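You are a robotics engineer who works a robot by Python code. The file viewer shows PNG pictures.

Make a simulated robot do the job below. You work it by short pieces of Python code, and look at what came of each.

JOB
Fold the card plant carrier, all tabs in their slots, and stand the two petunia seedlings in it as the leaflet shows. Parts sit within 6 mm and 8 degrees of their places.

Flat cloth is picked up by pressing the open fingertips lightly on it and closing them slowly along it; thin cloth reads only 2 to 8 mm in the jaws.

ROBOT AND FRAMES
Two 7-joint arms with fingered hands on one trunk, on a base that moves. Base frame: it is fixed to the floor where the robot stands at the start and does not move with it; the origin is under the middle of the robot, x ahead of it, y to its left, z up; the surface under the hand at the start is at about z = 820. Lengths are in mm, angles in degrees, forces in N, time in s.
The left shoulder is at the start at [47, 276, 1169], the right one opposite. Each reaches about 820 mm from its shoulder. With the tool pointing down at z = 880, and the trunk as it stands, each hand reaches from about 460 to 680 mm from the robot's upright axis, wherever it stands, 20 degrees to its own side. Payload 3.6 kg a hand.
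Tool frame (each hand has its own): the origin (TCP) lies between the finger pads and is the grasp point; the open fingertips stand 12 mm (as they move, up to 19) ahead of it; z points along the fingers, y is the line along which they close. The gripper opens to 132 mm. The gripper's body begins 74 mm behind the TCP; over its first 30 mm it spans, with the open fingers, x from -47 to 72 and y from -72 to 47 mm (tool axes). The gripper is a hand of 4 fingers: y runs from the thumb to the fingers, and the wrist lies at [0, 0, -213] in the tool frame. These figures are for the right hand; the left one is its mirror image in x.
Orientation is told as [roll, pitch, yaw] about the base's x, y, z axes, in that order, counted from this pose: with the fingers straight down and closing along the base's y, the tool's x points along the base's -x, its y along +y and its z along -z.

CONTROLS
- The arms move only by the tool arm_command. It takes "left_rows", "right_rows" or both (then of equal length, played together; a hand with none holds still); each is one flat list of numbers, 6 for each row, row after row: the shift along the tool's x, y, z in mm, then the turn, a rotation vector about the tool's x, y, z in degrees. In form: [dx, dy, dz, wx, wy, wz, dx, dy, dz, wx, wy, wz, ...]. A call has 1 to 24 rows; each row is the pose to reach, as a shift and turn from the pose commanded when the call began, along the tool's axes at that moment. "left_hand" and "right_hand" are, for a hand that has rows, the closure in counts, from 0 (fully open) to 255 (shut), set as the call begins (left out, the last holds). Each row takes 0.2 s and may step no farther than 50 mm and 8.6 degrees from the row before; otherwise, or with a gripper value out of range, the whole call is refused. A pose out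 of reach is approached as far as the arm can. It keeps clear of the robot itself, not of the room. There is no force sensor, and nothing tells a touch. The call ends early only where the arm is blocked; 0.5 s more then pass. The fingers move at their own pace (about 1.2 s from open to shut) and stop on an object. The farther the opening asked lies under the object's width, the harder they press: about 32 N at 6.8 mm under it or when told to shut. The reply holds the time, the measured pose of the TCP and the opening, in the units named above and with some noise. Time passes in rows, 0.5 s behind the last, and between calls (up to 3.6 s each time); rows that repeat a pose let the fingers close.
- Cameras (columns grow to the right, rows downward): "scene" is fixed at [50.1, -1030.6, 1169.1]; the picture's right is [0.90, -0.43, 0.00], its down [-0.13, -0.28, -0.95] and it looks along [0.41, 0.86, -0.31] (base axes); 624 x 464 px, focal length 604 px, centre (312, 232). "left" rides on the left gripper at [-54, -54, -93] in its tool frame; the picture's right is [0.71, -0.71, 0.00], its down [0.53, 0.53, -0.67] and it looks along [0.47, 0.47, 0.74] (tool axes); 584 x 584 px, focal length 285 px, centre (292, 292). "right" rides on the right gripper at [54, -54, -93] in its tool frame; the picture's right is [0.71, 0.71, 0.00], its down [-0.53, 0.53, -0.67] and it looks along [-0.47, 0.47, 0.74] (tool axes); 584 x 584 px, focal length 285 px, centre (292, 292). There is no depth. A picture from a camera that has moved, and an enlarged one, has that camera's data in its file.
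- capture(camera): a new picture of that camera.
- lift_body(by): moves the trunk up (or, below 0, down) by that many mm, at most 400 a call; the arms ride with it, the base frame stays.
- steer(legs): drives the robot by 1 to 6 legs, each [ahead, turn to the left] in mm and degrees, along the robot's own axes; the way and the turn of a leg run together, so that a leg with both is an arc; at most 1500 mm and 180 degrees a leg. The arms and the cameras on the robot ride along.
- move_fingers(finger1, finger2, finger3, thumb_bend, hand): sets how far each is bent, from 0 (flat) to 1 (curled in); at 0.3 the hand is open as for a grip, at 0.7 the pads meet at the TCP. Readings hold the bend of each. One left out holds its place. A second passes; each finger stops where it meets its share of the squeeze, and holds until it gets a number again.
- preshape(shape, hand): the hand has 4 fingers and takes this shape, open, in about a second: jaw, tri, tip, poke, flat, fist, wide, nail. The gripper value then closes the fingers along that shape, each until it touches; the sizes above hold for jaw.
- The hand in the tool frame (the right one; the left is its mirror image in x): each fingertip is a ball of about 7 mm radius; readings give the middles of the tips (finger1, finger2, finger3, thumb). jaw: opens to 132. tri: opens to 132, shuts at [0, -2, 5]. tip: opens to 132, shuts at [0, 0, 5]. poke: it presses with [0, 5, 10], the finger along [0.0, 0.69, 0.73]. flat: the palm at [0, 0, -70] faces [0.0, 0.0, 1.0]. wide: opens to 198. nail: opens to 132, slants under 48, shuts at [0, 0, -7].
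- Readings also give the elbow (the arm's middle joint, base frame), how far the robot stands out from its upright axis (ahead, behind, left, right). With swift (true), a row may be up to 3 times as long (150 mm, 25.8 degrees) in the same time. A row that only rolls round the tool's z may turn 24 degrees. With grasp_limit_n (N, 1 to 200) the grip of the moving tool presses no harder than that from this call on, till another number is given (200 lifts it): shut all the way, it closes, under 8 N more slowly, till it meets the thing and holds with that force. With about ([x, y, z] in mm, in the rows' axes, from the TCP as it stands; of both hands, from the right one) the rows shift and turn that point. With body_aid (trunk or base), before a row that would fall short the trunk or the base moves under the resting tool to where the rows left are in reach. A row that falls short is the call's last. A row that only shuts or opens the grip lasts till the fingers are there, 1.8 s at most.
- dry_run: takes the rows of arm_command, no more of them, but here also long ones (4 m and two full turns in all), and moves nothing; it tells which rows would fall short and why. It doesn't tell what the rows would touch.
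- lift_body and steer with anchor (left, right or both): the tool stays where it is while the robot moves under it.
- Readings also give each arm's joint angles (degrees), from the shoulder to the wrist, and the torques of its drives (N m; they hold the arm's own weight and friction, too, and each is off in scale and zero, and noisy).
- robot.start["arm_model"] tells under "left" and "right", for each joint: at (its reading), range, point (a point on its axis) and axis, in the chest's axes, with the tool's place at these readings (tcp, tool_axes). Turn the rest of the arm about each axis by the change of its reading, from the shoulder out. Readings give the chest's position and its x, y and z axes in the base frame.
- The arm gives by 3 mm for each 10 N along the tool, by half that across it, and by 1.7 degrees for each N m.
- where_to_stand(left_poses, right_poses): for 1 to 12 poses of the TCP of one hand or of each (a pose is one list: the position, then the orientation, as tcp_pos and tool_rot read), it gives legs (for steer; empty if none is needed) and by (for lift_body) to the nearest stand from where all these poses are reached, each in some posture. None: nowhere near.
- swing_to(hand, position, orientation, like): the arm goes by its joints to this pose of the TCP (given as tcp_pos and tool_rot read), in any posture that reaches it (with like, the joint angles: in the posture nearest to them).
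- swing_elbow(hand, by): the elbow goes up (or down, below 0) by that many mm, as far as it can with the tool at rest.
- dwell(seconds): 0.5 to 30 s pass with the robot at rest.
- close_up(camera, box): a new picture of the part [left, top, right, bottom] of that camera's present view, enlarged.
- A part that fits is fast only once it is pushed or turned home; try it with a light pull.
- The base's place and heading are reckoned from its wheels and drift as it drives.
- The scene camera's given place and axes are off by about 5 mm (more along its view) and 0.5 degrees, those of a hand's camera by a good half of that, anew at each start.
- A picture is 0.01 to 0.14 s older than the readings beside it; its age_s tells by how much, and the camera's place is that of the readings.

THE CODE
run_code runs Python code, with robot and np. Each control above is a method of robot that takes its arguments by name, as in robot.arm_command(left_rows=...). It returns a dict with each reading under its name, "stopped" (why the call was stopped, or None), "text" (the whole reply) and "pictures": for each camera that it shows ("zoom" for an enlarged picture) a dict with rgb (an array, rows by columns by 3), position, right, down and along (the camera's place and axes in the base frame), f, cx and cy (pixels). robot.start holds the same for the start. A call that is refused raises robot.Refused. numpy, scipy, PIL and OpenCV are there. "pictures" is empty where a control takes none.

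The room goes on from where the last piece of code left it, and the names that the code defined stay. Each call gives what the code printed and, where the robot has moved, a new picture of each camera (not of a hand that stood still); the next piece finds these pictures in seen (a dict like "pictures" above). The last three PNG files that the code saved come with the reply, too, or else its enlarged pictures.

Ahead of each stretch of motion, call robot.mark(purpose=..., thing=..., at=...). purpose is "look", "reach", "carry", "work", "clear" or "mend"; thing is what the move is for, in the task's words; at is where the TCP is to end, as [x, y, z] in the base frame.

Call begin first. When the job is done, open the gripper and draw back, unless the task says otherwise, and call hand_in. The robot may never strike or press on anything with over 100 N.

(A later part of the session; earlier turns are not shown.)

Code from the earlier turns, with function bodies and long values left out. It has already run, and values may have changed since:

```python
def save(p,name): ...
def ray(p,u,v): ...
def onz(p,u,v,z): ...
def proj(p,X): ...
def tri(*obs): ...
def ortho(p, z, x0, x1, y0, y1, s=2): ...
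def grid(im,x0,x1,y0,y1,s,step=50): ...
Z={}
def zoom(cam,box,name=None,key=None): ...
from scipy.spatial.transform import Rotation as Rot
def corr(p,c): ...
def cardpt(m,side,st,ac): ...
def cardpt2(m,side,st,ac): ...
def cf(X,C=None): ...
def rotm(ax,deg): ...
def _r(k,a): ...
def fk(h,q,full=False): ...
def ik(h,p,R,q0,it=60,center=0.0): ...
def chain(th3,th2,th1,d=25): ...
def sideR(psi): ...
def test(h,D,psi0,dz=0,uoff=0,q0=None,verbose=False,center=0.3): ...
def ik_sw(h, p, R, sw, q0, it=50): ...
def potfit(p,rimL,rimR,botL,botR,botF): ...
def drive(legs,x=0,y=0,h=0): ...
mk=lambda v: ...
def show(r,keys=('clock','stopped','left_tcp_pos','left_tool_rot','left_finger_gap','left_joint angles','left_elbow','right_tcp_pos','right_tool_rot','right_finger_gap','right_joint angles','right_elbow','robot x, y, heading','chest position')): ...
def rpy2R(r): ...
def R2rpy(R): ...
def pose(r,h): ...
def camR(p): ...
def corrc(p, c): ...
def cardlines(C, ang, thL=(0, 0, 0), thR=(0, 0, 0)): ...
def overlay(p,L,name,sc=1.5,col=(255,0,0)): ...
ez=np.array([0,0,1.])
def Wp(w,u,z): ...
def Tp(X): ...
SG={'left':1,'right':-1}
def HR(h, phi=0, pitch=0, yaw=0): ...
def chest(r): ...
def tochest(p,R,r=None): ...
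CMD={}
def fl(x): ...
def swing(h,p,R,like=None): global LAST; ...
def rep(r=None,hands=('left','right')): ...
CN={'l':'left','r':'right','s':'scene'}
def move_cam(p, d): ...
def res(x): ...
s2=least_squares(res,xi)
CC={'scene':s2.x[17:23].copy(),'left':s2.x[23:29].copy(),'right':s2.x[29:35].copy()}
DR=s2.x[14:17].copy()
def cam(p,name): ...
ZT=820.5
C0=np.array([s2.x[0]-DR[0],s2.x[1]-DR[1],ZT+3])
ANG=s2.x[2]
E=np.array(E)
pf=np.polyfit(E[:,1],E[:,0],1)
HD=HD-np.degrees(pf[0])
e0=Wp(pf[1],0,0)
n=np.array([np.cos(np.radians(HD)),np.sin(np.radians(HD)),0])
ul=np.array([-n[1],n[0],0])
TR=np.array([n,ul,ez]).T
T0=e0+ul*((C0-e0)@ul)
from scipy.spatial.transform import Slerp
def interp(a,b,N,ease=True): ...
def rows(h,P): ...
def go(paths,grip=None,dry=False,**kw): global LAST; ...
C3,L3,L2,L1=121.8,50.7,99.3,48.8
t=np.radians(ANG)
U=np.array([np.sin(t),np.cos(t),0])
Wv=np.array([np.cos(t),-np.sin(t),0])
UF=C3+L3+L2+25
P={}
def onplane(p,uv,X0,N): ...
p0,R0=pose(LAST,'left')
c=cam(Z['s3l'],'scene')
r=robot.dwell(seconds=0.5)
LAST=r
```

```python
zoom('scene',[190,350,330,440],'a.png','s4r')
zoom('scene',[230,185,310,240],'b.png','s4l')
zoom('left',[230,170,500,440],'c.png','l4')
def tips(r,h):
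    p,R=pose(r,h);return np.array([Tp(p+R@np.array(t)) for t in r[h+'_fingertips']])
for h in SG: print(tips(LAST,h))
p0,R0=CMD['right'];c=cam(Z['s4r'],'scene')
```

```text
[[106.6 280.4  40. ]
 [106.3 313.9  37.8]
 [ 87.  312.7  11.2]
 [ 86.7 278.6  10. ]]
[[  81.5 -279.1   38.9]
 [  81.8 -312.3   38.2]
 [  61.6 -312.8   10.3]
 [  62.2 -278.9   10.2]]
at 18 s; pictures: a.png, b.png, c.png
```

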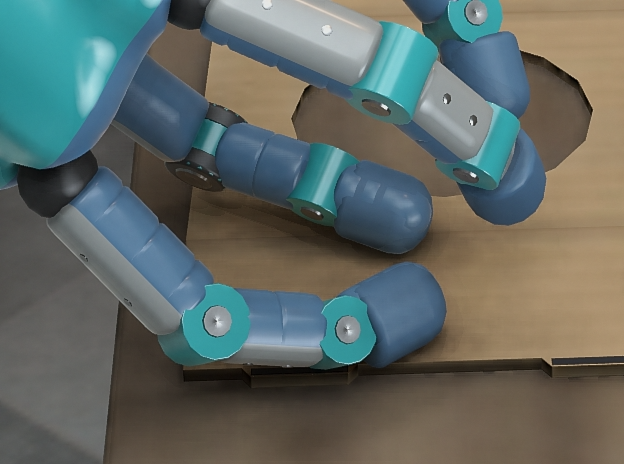

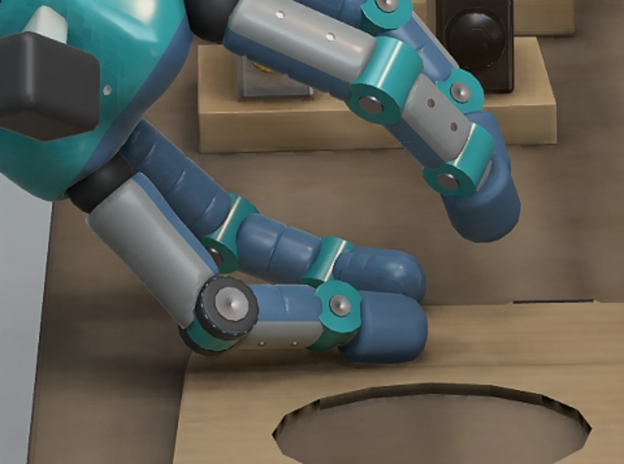

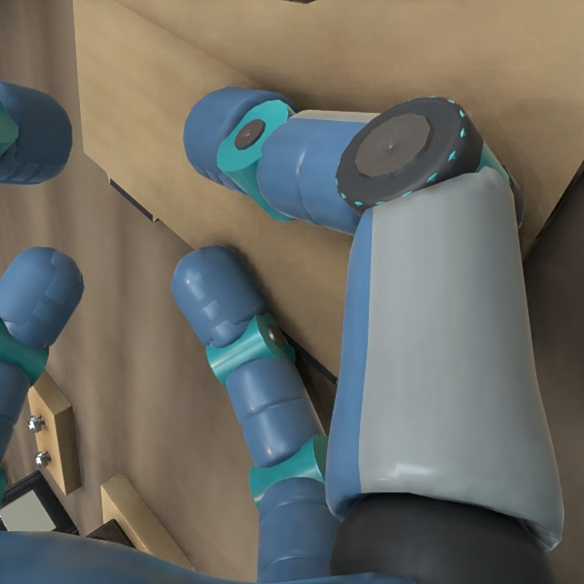

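```python
LOG=[]
def wrench(h,r,r0):
    # change of the force that the hand puts on the room (table axes), from the drive torques
    q=np.array(r[h+'_joint angles']);p,R,pts,axs=fk(h,q,True);cR=chest(r)[1]
    Jv=np.cross(axs,p-pts)/1000;dt=np.array(r[h+'_joint torques'])-np.array(r0[h+'_joint torques'])
    sg=np.array([.4,.35,.3,.2,.06,.06,.06]);A=np.c_[Jv,axs]/sg[:,None]
    A=np.vstack([A,np.c_[np.zeros((3,3)),np.eye(3)/0.15]]);x=np.linalg.lstsq(A,np.r_[dt/sg,0,0,0],rcond=None)[0]
    return (TR.T@cR@x[:3]).round(1).tolist(),(TR.T@cR@x[3:]).round(2).tolist()
R_FREE=LAST
P={h:interp(CMD[h],(CMD[h][0]-2.5*ez,CMD[h][1]),2) for h in SG}
robot.mark(purpose='work',thing='card plant carrier: press on the end flaps to slide it',at=fl(P['right'][-1][0]))
r=go(P);rep();print(r['left_bend'],r['right_bend'])
for h in SG: print(wrench(h,r,R_FREE));print(tips(r,h))
```

```text
t 18.9 stopped None chest [-516.2   24.4  327.1]
left T [ 91.9 296.8  26.9]  err [ 0.4 -0.   2.5] rot [-0.  -0.1 -0.2] gap 35.2 q [27.3, 28.6, -23.2, 96.2, 7.3, -59.6, 81.3] 
    tips [[-24.2, 1.2, 4.2], [0.9, 23.5, 5.2], [23.2, 0.5, 5.3], [0.8, -24.1, 5.1]] tau [7.96, 4.26, 4.51, 2.25, 0.12, -0.38, 0.11]
right T [  67.8 -296.1   26.9]  err [-1.3  0.1  2.5] rot [-0.2 -0.1 -0.1] gap 36.7 q [21.4, 37.3, -20.9, 102.2, 12.4, -57.6, 82.0] 
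    tips [[23.9, 0.5, 4.8], [0.1, 25.3, 4.6], [-24.5, -0.3, 5.0], [-0.4, -24.1, 5.5]] tau [7.53, 4.7, 2.21, 2.6, 0.42, -0.12, 0.01]
[0.59, 0.59, 0.6, 0.59] [0.6, 0.59, 0.6, 0.59]
([-1.9, 1.1, -3.4], [-0.05, -0.07, -0.08])
[[105.6 280.5  39.2]
 [105.4 314.1  37. ]
 [ 87.2 313.6  10.7]
 [ 86.  280.4   9.6]]
([-0.8, 1.4, -4.7], [0.04, -0.05, -0.01])
[[  81.6 -279.6   38.3]
 [  81.8 -314.    39.1]
 [  61.8 -313.3    9.7]
 [  62.4 -279.4    9.5]]
at 19 s; pictures: scene
```

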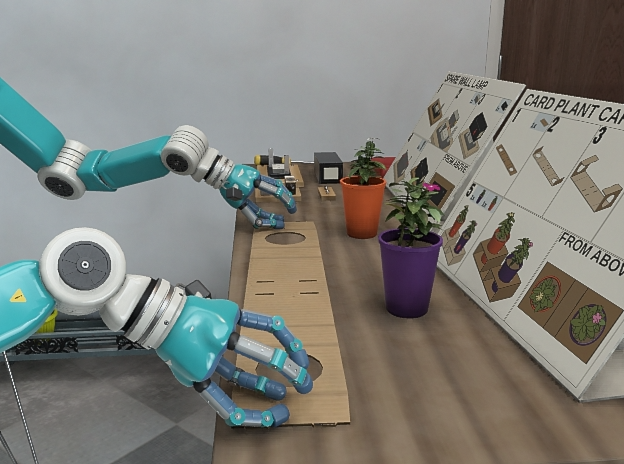

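```python
dA=ANG+HD   # card's skew to the table
Rz=rotm([0,0,1],dA);C1=Wp(35,0,3)
print(dA,Rz@U,ul)
P={h:interp(CMD[h],(C1+Rz@(CMD[h][0]-C0),CMD[h][1]),8) for h in SG}
for h in SG: print(Tp(P[h][-1][0]))
robot.mark(purpose='work',thing='card plant carrier: slide to the table edge',at=fl(P['right'][-1][0]))
r=go(P);rep()
for h in SG: print(wrench(h,r,R_FREE));print(tips(r,h))
overlay(cam(zoom('scene',[170,205,400,440]),'scene'),cardlines(C1,-HD),'a.png')
```

```text
2.1740554184395897 [0.3 0.9 0. ] [0.3 0.9 0. ]
[ 33.1 297.   24.4]
[  33.1 -296.6   24.4]
t 21.0 stopped None chest [-516.    24.6  327.4]
left T [ 33.5 296.1  28.5]  err [ 0.4 -1.   4.1] rot [-0.  -0.2 -0. ] gap 36.6 q [18.9, 30.8, -23.3, 109.8, 4.3, -64.5, 83.8] 
    tips [[-24.2, 1.2, 4.2], [0.9, 23.5, 5.2], [25.5, -0.2, 4.9], [0.7, -24.6, 5.1]] tau [5.48, 2.9, 3.35, 2.1, 0.41, -0.45, 0.13]
right T [  34.8 -296.    27.5]  err [1.7 0.5 3.1] rot [ 0.  -0.3 -0.1] gap 37.3 q [16.0, 38.3, -19.8, 109.7, 10.8, -59.7, 83.2] 
    tips [[23.9, 0.5, 4.8], [0.1, 25.3, 4.6], [-24.8, -0.1, 4.9], [-0.4, -25.1, 4.9]] tau [5.44, 5.51, 2.3, 2.08, 0.38, -0.38, 0.01]
([-3.8, -0.2, -5.9], [-0.01, -0.4, -0.0])
[[ 47.2 279.8  40.9]
 [ 46.9 313.3  38.7]
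 [ 27.2 313.9  10.8]
 [ 27.5 279.2  10.9]]
([-3.0, -0.3, -5.7], [0.11, -0.27, 0.09])
[[  48.6 -279.5   39. ]
 [  48.8 -313.9   39.6]
 [  28.8 -313.5   10.2]
 [  28.6 -278.6    9.9]]
at 21 s; pictures: scene, right, left, a.png
```

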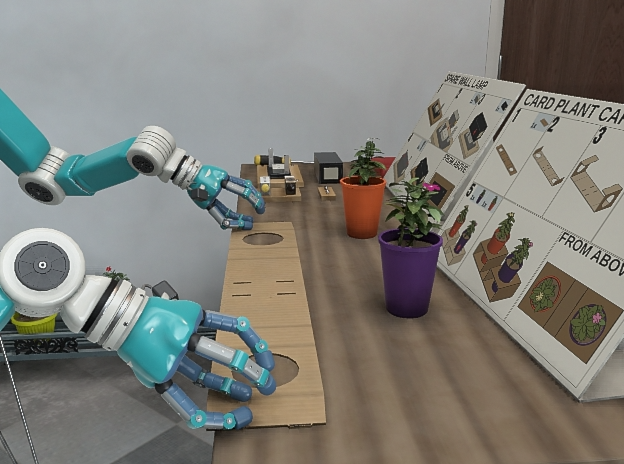

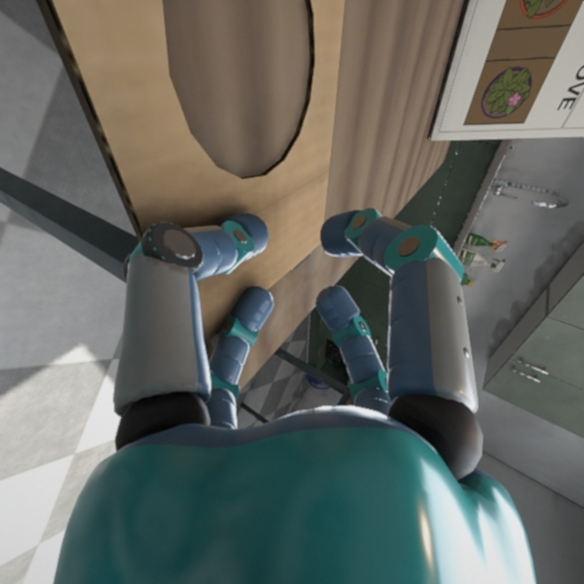

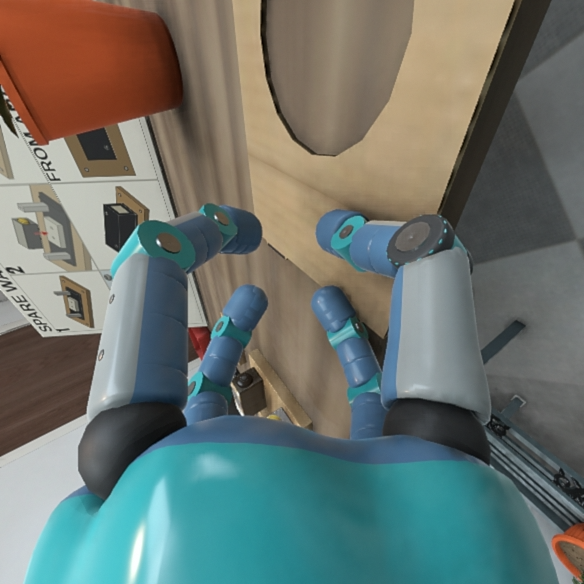

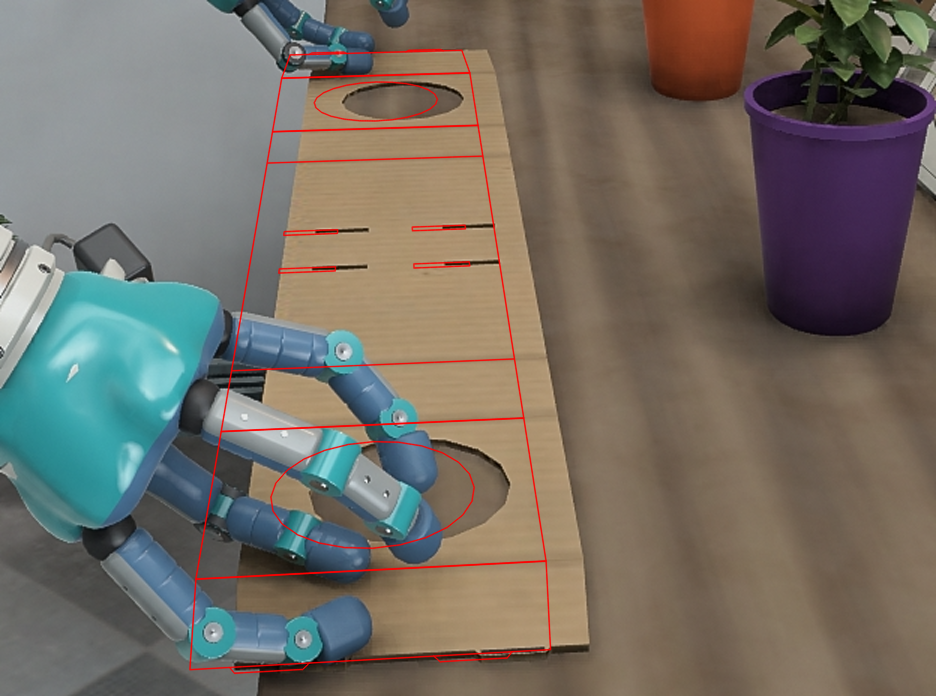

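```python
from scipy import ndimage as ndi
def edges_fit(p,pts_dirs):
    pass
def far_edge(p,us,w0,z=3,half=10):
    # find the card's far edge (bright to dark) along lines of constant u
    g=np.asarray(p['rgb']).astype(float);g=g[...,0]+g[...,1]-g[...,2];out=[]
    for u in us:
        ws=np.arange(w0-half,w0+half,0.1);uv=proj(p,np.array([Wp(w,u,z) for w in ws]))
        v=ndi.gaussian_filter1d(ndi.map_coordinates(g,[uv[:,1]-.5,uv[:,0]-.5],order=1),3,order=1)
        out.append(ws[np.argmin(v)])
    return np.array(out)
def slots(p,z=3):
    g=np.asarray(p['rgb']).astype(float).mean(2);lab,N=ndi.label(g<70);out=[]
    for i in range(1,N+1):
        ys,xs=np.nonzero(lab==i)
        if 100<len(xs)<2500 and np.ptp(xs)>5*np.ptp(ys): out.append(Tp(onz(p,xs.mean()+.5,ys.mean()+.5,ZT+z)))
    return np.array(out)
print('before',slots(cam(Z['s_mid'],'scene')),Tp(C0))
p=cam(zoom('scene',[205,260,325,350],'a.png'),'scene');print(slots(p))
p=cam(zoom('scene',[200,210,400,430]),'scene');us=np.arange(-260,261,40);e=far_edge(p,us,107);print(e,np.polyfit(us,e,1).round(4).tolist())
```

```text
before [[113.9  22.4   3. ]
 [ 52.1  24.6   3. ]
 [112.3 -22.    3. ]
 [ 50.3 -19.9   3. ]] [82.2  0.   3. ]
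[[ 80.7  23.    3. ]
 [ 18.9  23.2   3. ]
 [ 80.6 -21.5   3. ]
 [ 18.6 -21.3   3. ]]
[106.  106.4 106.6 106.7 107.2 107.4 107.5 107.9 108.  108.5 108.4 108.7 108.8 109.5] [0.0061, 107.6857]
at 21 s; pictures: a.png
```

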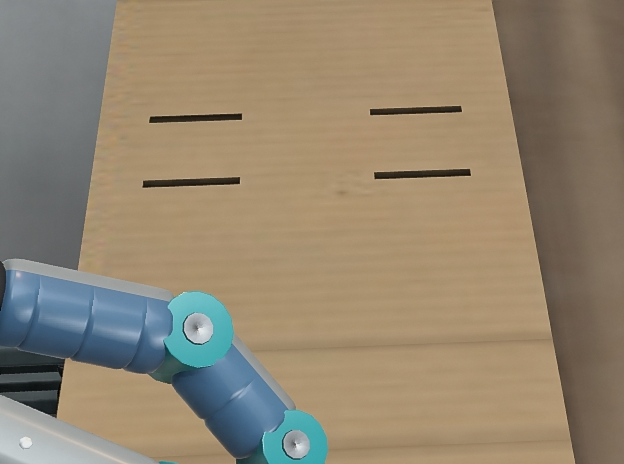

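```python
P={}
for h,d in(('left',17.5),('right',14)):
    p,R=CMD[h];a=(p-1.8*ez,R);P[h]=[a]+interp(a,(a[0]-d*n,R),3)
r=go(P);rep()
for h in SG: print(wrench(h,r,R_FREE));print(tips(r,h))
p=cam(zoom('scene',[195,260,315,350],'a.png'),'scene');print(slots(p))
p=cam(zoom('scene',[200,210,400,430]),'scene');e=far_edge(p,us,95);print(e,np.polyfit(us,e,1).round(4).tolist())
```

```text
t 22.3 stopped None chest [-516.6   24.6  327.4]
left T [ 15.2 298.3  26.7]  err [-0.4  1.2  4.1] rot [-0.  -0.3 -0.1] gap 33.2 q [16.2, 31.2, -23.1, 113.3, 3.5, -65.4, 84.0] 
    tips [[-24.2, 1.2, 4.2], [0.9, 23.5, 5.2], [24.1, 0.9, 5.1], [0.5, -23.9, 6.0]] tau [4.97, 3.82, 3.01, 1.49, 0.43, -0.77, 0.1]
right T [  18.8 -296.1   26.8]  err [-0.3  0.5  4.2] rot [ 0.1 -0.5 -0.1] gap 36.3 q [13.6, 38.6, -19.3, 112.6, 10.0, -60.2, 83.6] 
    tips [[23.9, 0.5, 4.8], [0.1, 25.3, 4.6], [-23.7, 0.2, 4.8], [-1.0, -24.4, 4.8]] tau [3.34, 4.77, 1.59, 1.39, 0.58, -0.77, 0.02]
([-4.3, 0.8, -6.9], [0.01, -0.38, -0.04])
[[ 28.8 282.   39.1]
 [ 28.6 315.5  36.9]
 [ 10.1 315.9  10.3]
 [ 10.3 281.7   9.1]]
([-4.5, -0.3, -8.2], [0.08, -0.4, 0.04])
[[  32.6 -279.6   38.3]
 [  32.8 -313.9   39. ]
 [  13.4 -312.9   10.4]
 [  12.7 -279.5    9.3]]
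[[  71.5   23.7    3. ]
 [   9.5   23.7    3. ]
 [  71.4  -20.8    3. ]
 [   9.5  -20.9    3. ]
 [ -17.  -125.3    3. ]
 [ -26.4 -134.9    3. ]]
[97.6 97.8 97.9 98.  98.2 98.1 98.3 98.7 98.6 98.9 99.  99.  99.4 99.2] [0.0033, 98.4786]
at 22 s; pictures: scene, right, left, a.png
```

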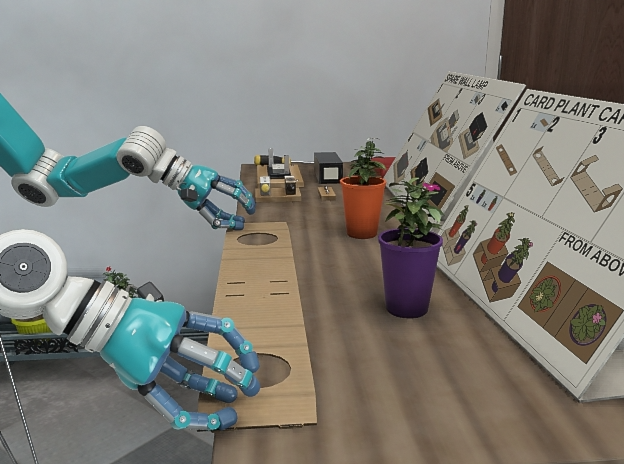

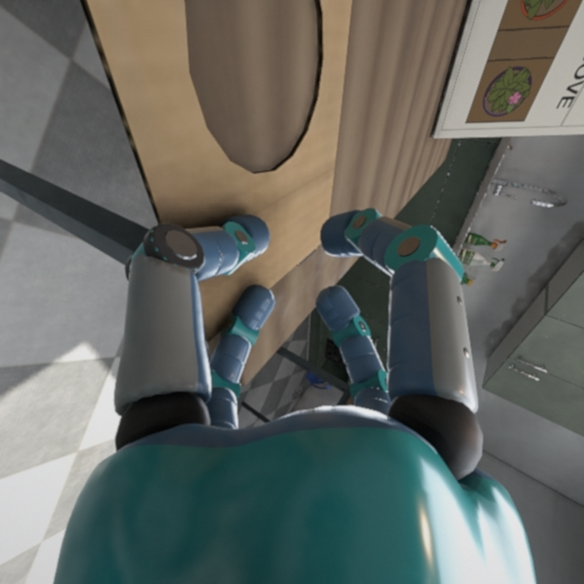

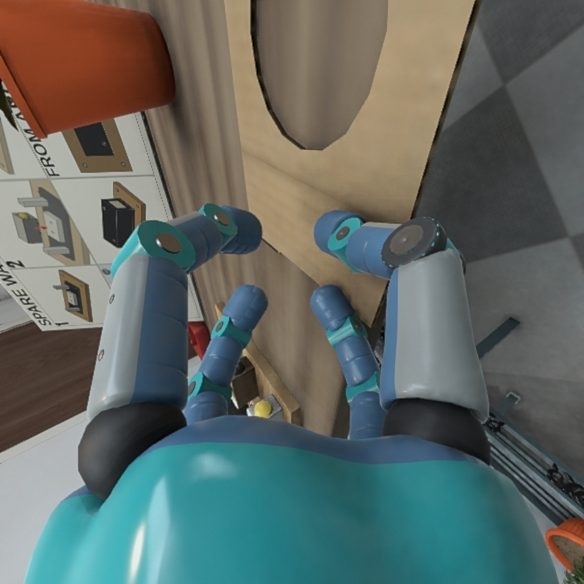

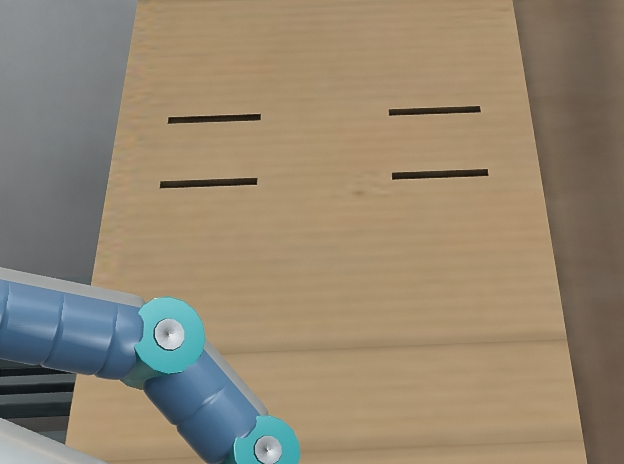

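```python
C3,L3,L2,L1=121.4,50.5,99.0,48.5
def cardlines(C,ang,thL=(0,0,0),thR=(0,0,0),tilt=0):
    t=np.radians(ang);U=np.array([np.sin(t),np.cos(t),0]);W=np.array([np.cos(t),-np.sin(t),0]);L=[];HW,HE=57.75,54.8
    P=lambda u,w,z:C+U*u+W*w+ez*z
    L+=[[P(-C3,w,0),P(C3,w,0)] for w in(-HW,HW)]
    for s,th in((1,thL),(-1,thR)):
        for k in(1,-1): L.append([P(s*19.95,k*18.1,0),P(s*24.55,k*18.1,0),P(s*24.55,k*43.8,0),P(s*19.95,k*43.8,0),P(s*19.95,k*18.1,0)])
        e,phi,(c3,c2,c1)=chain(*th,d=L1);tb=chain(*th,d=L1+3)[0];a=np.radians(np.cumsum(th))
        for (A,B,wa,wb),an in zip(((c3,c2,HW,HW),(c2,c1,HW,HW),(c1,e,HW,HE)),a):
            o=1.5*np.array([-np.sin(an),np.cos(an)])-[0,1.5];A=A+o;B=B+o
            L.append([P(s*A[0],wa,A[1]),P(s*B[0],wb,B[1]),P(s*B[0],-wb,B[1]),P(s*A[0],-wa,A[1]),P(s*A[0],wa,A[1])])
        e=e+o;tb=tb+o
        for k in(1,-1): L.append([P(s*e[0],k*19,e[1]),P(s*tb[0],k*20.8,tb[1]),P(s*tb[0],k*41.3,tb[1]),P(s*e[0],k*43,e[1])])
        o=1.5*np.array([-np.sin(a[1]),np.cos(a[1])])-[0,1.5];mc=(c2+c1)/2+o;dd=(c1-c2)/L2
        L.append([P(s*(mc+dd*36.1*np.cos(x))[0],36.1*np.sin(x),(mc+dd*36.1*np.cos(x))[1]) for x in np.linspace(0,2*np.pi,17)])
    return L
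def clean(p,h):
    # replace the noisy reading of the camera's place by the commanded pose
    pm,Rm=pose(LAST,h);pc,Rc=CMD[h];q=dict(p);Rr=Rc@Rm.T
    q['position']=pc+Rr@(p['position']-pm)
    for k in('right','down','along'):q[k]=Rr@p[k]
    return q
Cn=Wp(40.5,0.2,3)
overlay(cam(zoom('left',[200,0,520,320]),'left'),cardlines(Cn,-HD+0.19),'a.png')
overlay(cam(zoom('right',[64,0,384,320]),'right'),cardlines(Cn,-HD+0.19),'b.png')
```

```text
at 22 s; pictures: a.png, b.png
```

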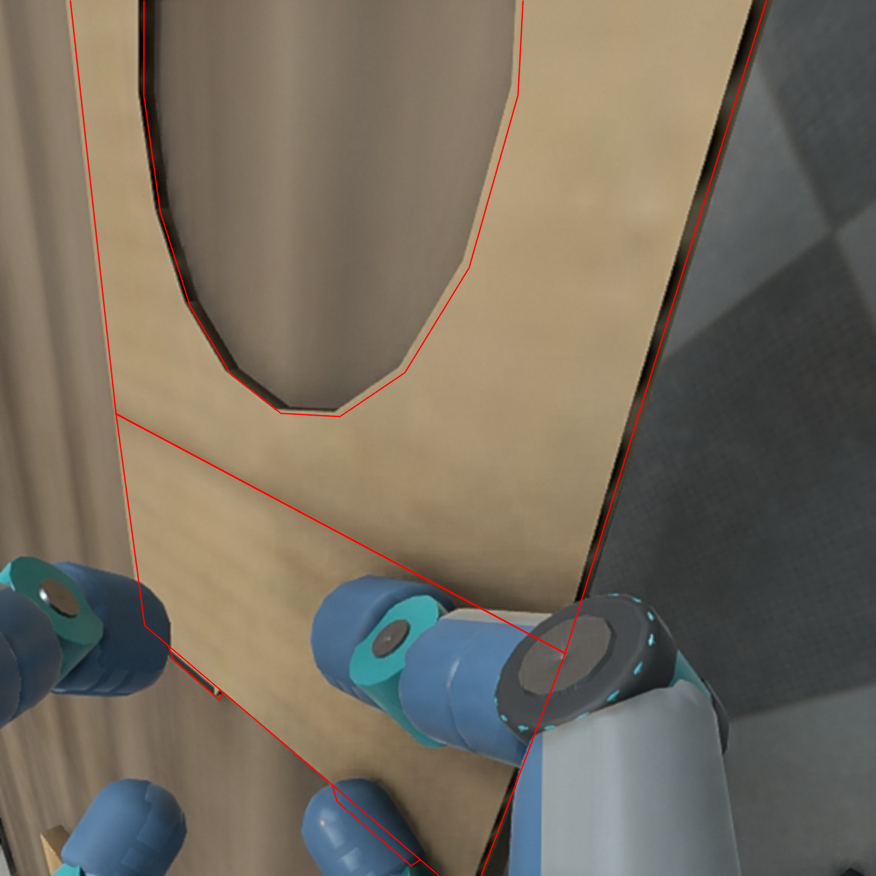

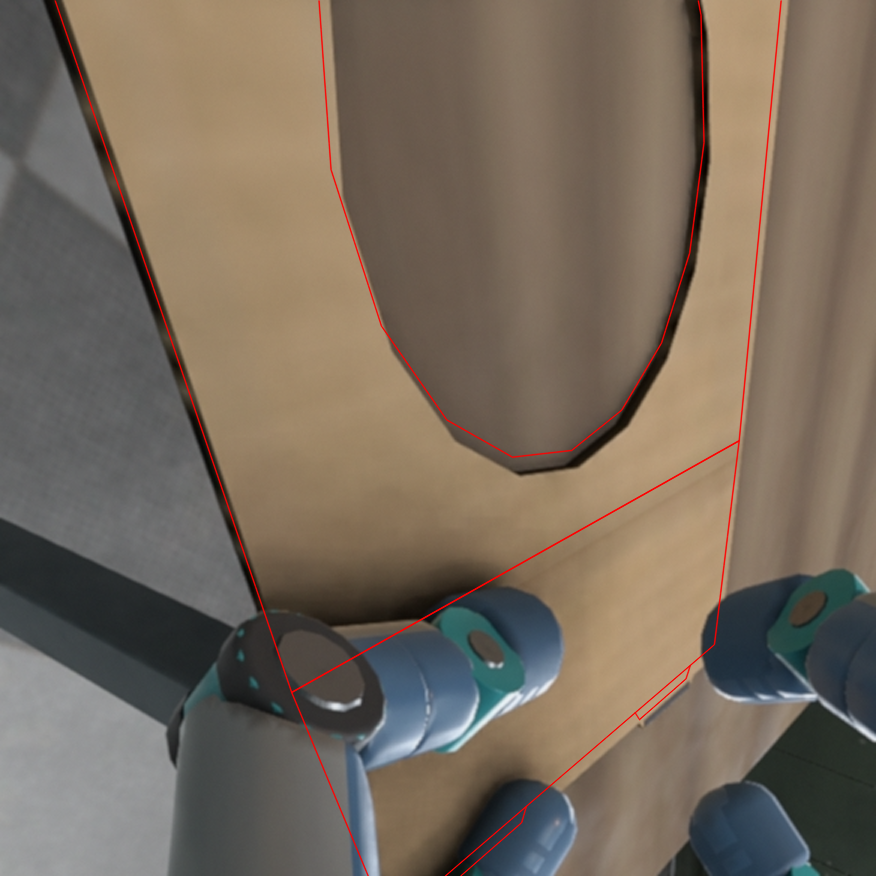

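```python
def tipcircles(r,h,p,rad=7.5):
    pp,R=pose(r,h);L=[]
    for t in r[h+'_fingertips']:
        X=pp+R@np.array(t);d=X-p['position'];d/=np.linalg.norm(d);a=np.cross(d,p['right']);a/=np.linalg.norm(a);b=np.cross(d,a)
        L.append([X+rad*(a*np.cos(x)+b*np.sin(x)) for x in np.linspace(0,2*np.pi,25)])
    return L
for h,nm in(('left','a.png'),('right','b.png')):
    p=cam(zoom(h,[202,180,382,360],key=h[0]+'tips'),h);overlay(p,tipcircles(LAST,h,p),nm)
```

```text
at 22 s; pictures: a.png, b.png
```

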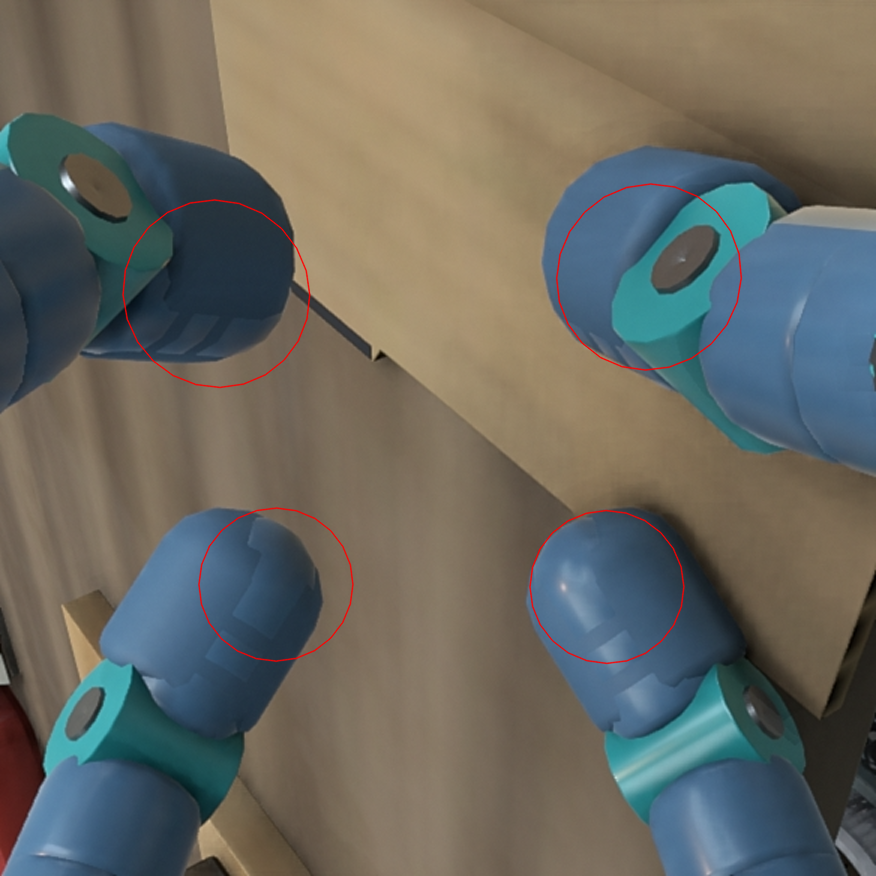

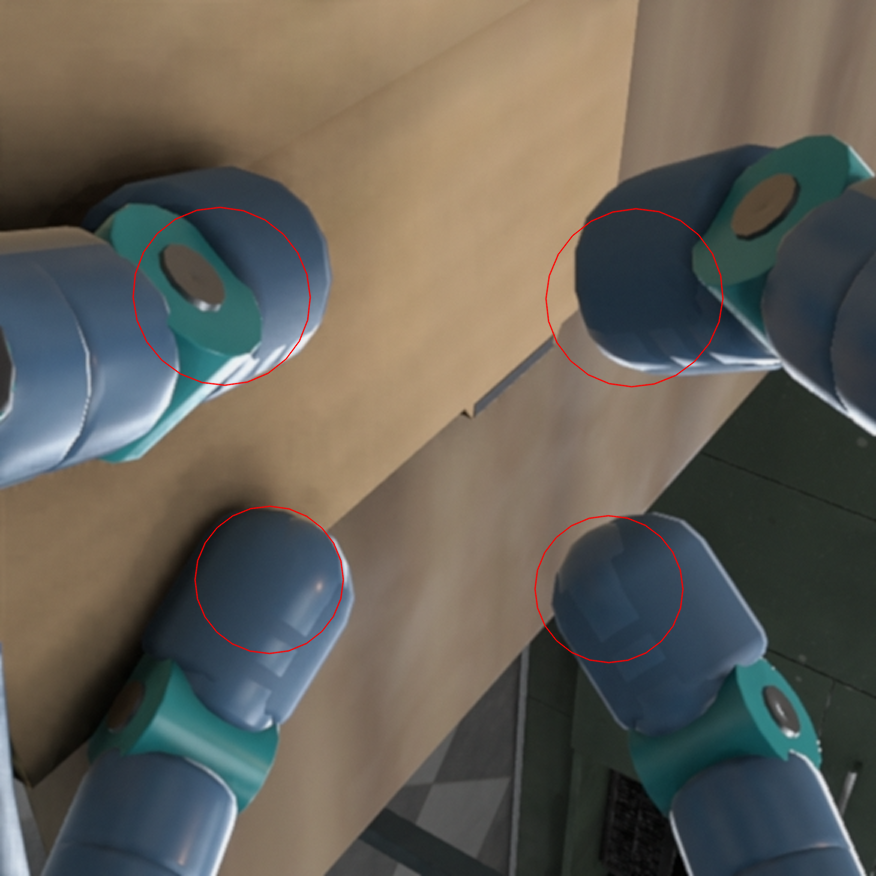

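```python
C3,L3,L2,L1=121.8,50.7,99.3,48.8
UC=-1.5;DP=25.3
def fingermodel(rt):
    # (radius from the axis, z, thickness) of knuckle, middle joint, last joint and tip, for tip radius rt
    pip=np.interp(rt,[7,24,73],[40,48,59]);dip=np.interp(rt,[7,24,73],[19,32,69])
    J=np.array([[36,-73,11],[pip,-35,12],[dip,-10,9.5],[rt,5,8]]);return np.vstack([np.linspace(a,b,5) for a,b in zip(J[:-1],J[1:])])
def spheres(p,R,rt):
    o=[]
    for r_,z,t in fingermodel(rt):
        for d in((1,0),(0,1),(-1,0),(0,-1)): o.append(np.r_[Tp(p+R@[d[0]*r_,d[1]*r_,z]),t])
    return np.array(o)
def boxd(S,lo,hi): return (np.linalg.norm(np.maximum(0,np.maximum(np.array(lo)-S[:,:3],S[:,:3]-np.array(hi))),axis=1)-S[:,3]).min()
UP={h:UC+s*(C3+L3+L2+DP) for h,s in SG.items()}
P={}
for h,d in(('left',6),('right',6.5)):
    p,R=CMD[h];w,u,z=Tp(p);w-=d
    way=[(w+d/2,u,z,35),(w,u,z,35),(w,u,29,35),(w-6,u,33,34),(w-20,u,34,30),(-28,u,31,24),(-39,UP[h],23,17),(-45,UP[h],13,10),(-45,UP[h],5,4),(-43,UP[h],1.5,0)]
    P[h]=[(Wp(*x[:3]),HR(h,0,x[3])) for x in way]
    print([(round(boxd(spheres(*x,24),[-22,-400,0],[95,400,3]),1),round(boxd(spheres(*x,24),[0,-900,-25],[500,900,0]),1)) for x in P[h]])
print(go(P,dry=True)['text'])
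robot.mark(purpose='work',thing='card plant carrier: slide to the table edge, then come level with the end flaps',at=fl(P['right'][-1][0]))
r=go(P);rep();print([l for l in r['text'].split('\n') if 'allow' in l])
p=cam(zoom('scene',[190,260,310,350]),'scene');print(slots(p))
p=cam(zoom('scene',[180,210,400,430],'a.png'),'scene');e=far_edge(p,us,95);print(e,np.polyfit(us,e,1).round(4).tolist())
```

```text
[(np.float64(-5.2), np.float64(-2.2)), (np.float64(-5.2), np.float64(-2.2)), (np.float64(1.2), np.float64(4.2)), (np.float64(5.1), np.float64(8.2)), (np.float64(5.8), np.float64(14.2)), (np.float64(5.4), np.float64(25.2)), (np.float64(9.3), np.float64(31.5)), (np.float64(13.5), np.float64(35.0)), (np.float64(14.8), np.float64(33.2)), (np.float64(14.3), np.float64(30.0))]
[(np.float64(-5.2), np.float64(-2.2)), (np.float64(-5.2), np.float64(-2.2)), (np.float64(1.2), np.float64(4.2)), (np.float64(5.1), np.float64(8.1)), (np.float64(5.8), np.float64(12.4)), (np.float64(5.4), np.float64(25.2)), (np.float64(9.3), np.float64(31.5)), (np.float64(13.5), np.float64(35.0)), (np.float64(14.8), np.float64(33.2)), (np.float64(14.3), np.float64(30.0))]
every row is in reach
left fingertips at the last pose, as now bent (base frame): [[339.0, 23.0, 839.0], [350.0, 55.0, 839.0], [350.0, 55.0, 805.0], [340.0, 22.0, 805.0]]
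right fingertips at the last pose, as now bent (base frame): [[149.0, -504.0, 839.0], [137.0, -537.0, 840.0], [137.0, -536.0, 805.0], [149.0, -504.0, 805.0]]
t 25.5 stopped None chest [-515.8   24.5  327.3]
left T [-42.4 295.4   2.5]  err [ 0.6 -0.2  1. ] rot [-0.1  0.2 -0. ] gap 36.5 q [-11.4, 4.7, -9.4, 106.3, -59.9, -7.2, 107.6] 
    tips [[-24.2, 1.2, 4.2], [0.9, 23.5, 5.2], [24.5, 0.5, 4.1], [0.2, -25.1, 5.1]] tau [3.09, 0.48, 1.64, 4.67, 0.01, 0.26, 0.09]
right T [ -43.5 -298.8    2.2]  err [-0.5 -0.2  0.7] rot [-0.1  0.1  0.1] gap 37.5 q [-12.2, 9.5, -3.2, 106.0, -38.9, -3.1, 92.6] 
    tips [[23.9, 0.5, 4.8], [0.1, 25.3, 4.6], [-25.1, -0.1, 5.3], [0.5, -25.2, 5.0]] tau [2.3, 1.59, 0.66, 5.23, 0.1, 0.3, -0.03]
["left joints allow a turn about the tool's z of: [330.0, -200.0]", "right joints allow a turn about the tool's z of: [210.0, -340.0]"]
[[  66.3   23.     3. ]
 [   4.4   23.1    3. ]
 [  66.1  -21.4    3. ]
 [   4.2  -21.4    3. ]
 [ -33.4 -107.7    3. ]
 [ -32.  -134.9    3. ]]
[92.3 92.4 92.6 92.8 92.8 92.9 93.2 93.3 93.5 93.6 93.7 94.  94.3 93.9] [0.0037, 93.2357]
at 26 s; pictures: scene, right, left, a.png
```

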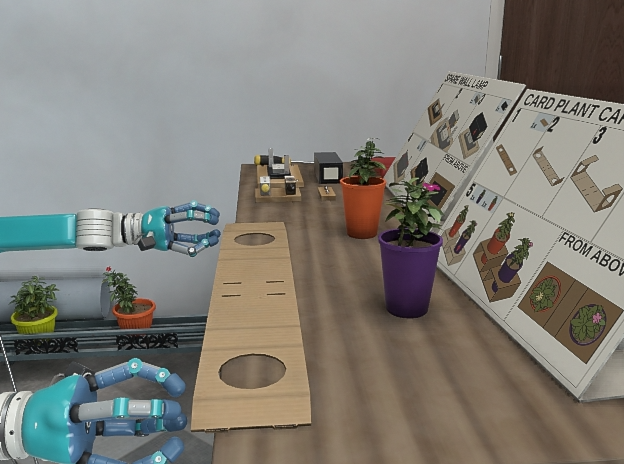

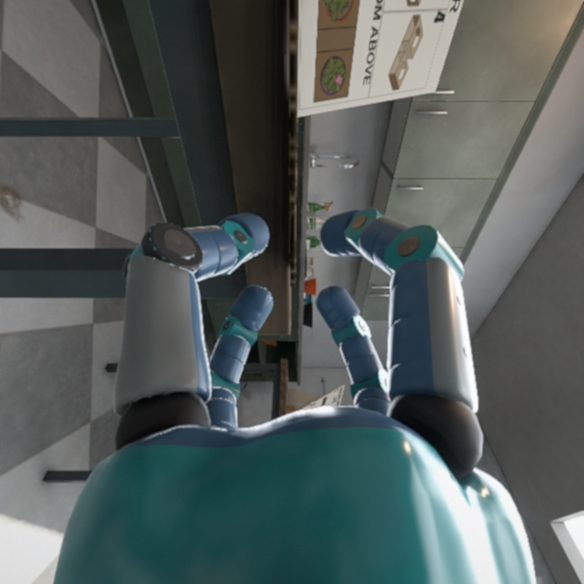

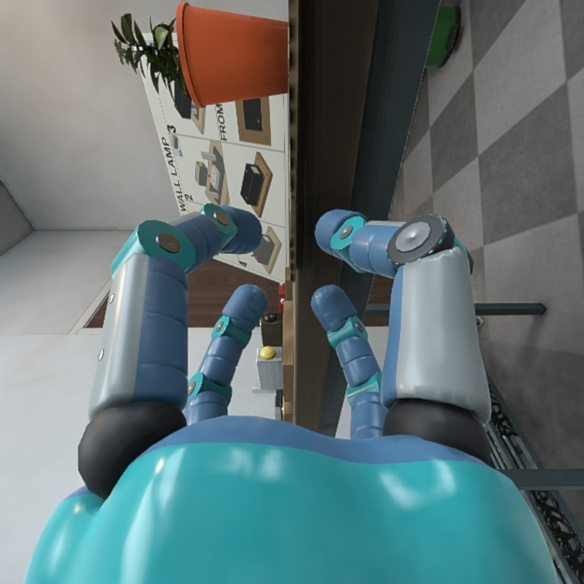

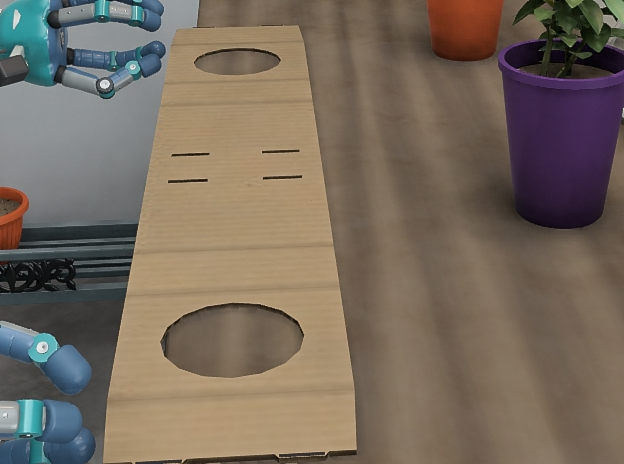

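```python
WC=35.3;SK=0.0035
INS=7.5
WPIN={h:WC+SK*UP[h]-56.2+INS-5 for h in SG};print(WPIN)
def foldpose(h,th,dw=0,du=0,dz=0,dphi=0):
    (u,z),phi,_=chain(*th,d=DP);return Wp(WPIN[h]+dw,UC+SG[h]*u+du,1.5+z+dz),HR(h,phi+dphi)
seq=[(0,0,0),(0,0,30),(0,0,60),(0,0,90),(0,0,110),(0,30,90),(0,60,90),(0,90,90),(0,110,90)]
print(go({h:[foldpose(h,t) for t in seq] for h in SG},dry=True)['text'])
seq2=seq+[(20,90,90),(40,90,90),(60,90,90),(75,90,90),(90,90,90),(90,90,100)]
for h in SG: print(h,go({h:[foldpose(h,t,dw=20*(i>3)) for i,t in enumerate(seq2)]},dry=True)['text'])
for h,nm in(('left','a.png'),('right','b.png')):
    p=cam(zoom(h,[202,170,382,350]),h);overlay(p,tipcircles(LAST,h,p)+cardlines(Wp(WC,UC,3),-HD+0.2),nm)
zoom('right',[290,0,480,130],'c.png')
```

```text
{'left': -17.365400000000008, 'right': -19.445100000000004}
left hand would fall short: row 9 (row 9: the arm would meet the robot's body; short by 8.0 mm and 84.0 degrees; another posture of the arm reaches the last pose; with body_aid the robot looks for a place from which the rows are in reach)
right hand would fall short: row 9 (row 9: the arm would meet the robot's body; short by 7.0 mm and 67.0 degrees; another posture of the arm reaches the last pose; with body_aid the robot looks for a place from which the rows are in reach)
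left fingertips at the last pose, as now bent (base frame): [[314.0, -121.0, 897.0], [303.0, -151.0, 885.0], [299.0, -163.0, 917.0], [310.0, -132.0, 929.0]]
right fingertips at the last pose, as now bent (base frame): [[220.0, -377.0, 897.0], [231.0, -347.0, 884.0], [235.0, -335.0, 917.0], [223.0, -367.0, 929.0]]
left left hand would fall short: row 9, 10, 11, 12, 13, 14, 15 (row 9: the arm would meet the robot's body; short by 8.0 mm and 84.0 degrees; another posture of the arm reaches the last pose; with body_aid the robot looks for a place from which the rows are in reach)
left fingertips at the last pose, as now bent (base frame): [[300.0, -218.0, 868.0], [302.0, -212.0, 834.0], [291.0, -244.0, 827.0], [289.0, -250.0, 862.0]]
right right hand would fall short: row 9, 10, 11, 12, 13, 14, 15 (row 9: the arm would meet the robot's body; short by 7.0 mm and 67.0 degrees; another posture of the arm reaches the last pose; with body_aid the robot looks for a place from which the rows are in reach)
right fingertips at the last pose, as now bent (base frame): [[271.0, -294.0, 867.0], [269.0, -300.0, 833.0], [280.0, -267.0, 827.0], [283.0, -262.0, 862.0]]
at 26 s; pictures: scene, a.png, b.png, c.png
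```

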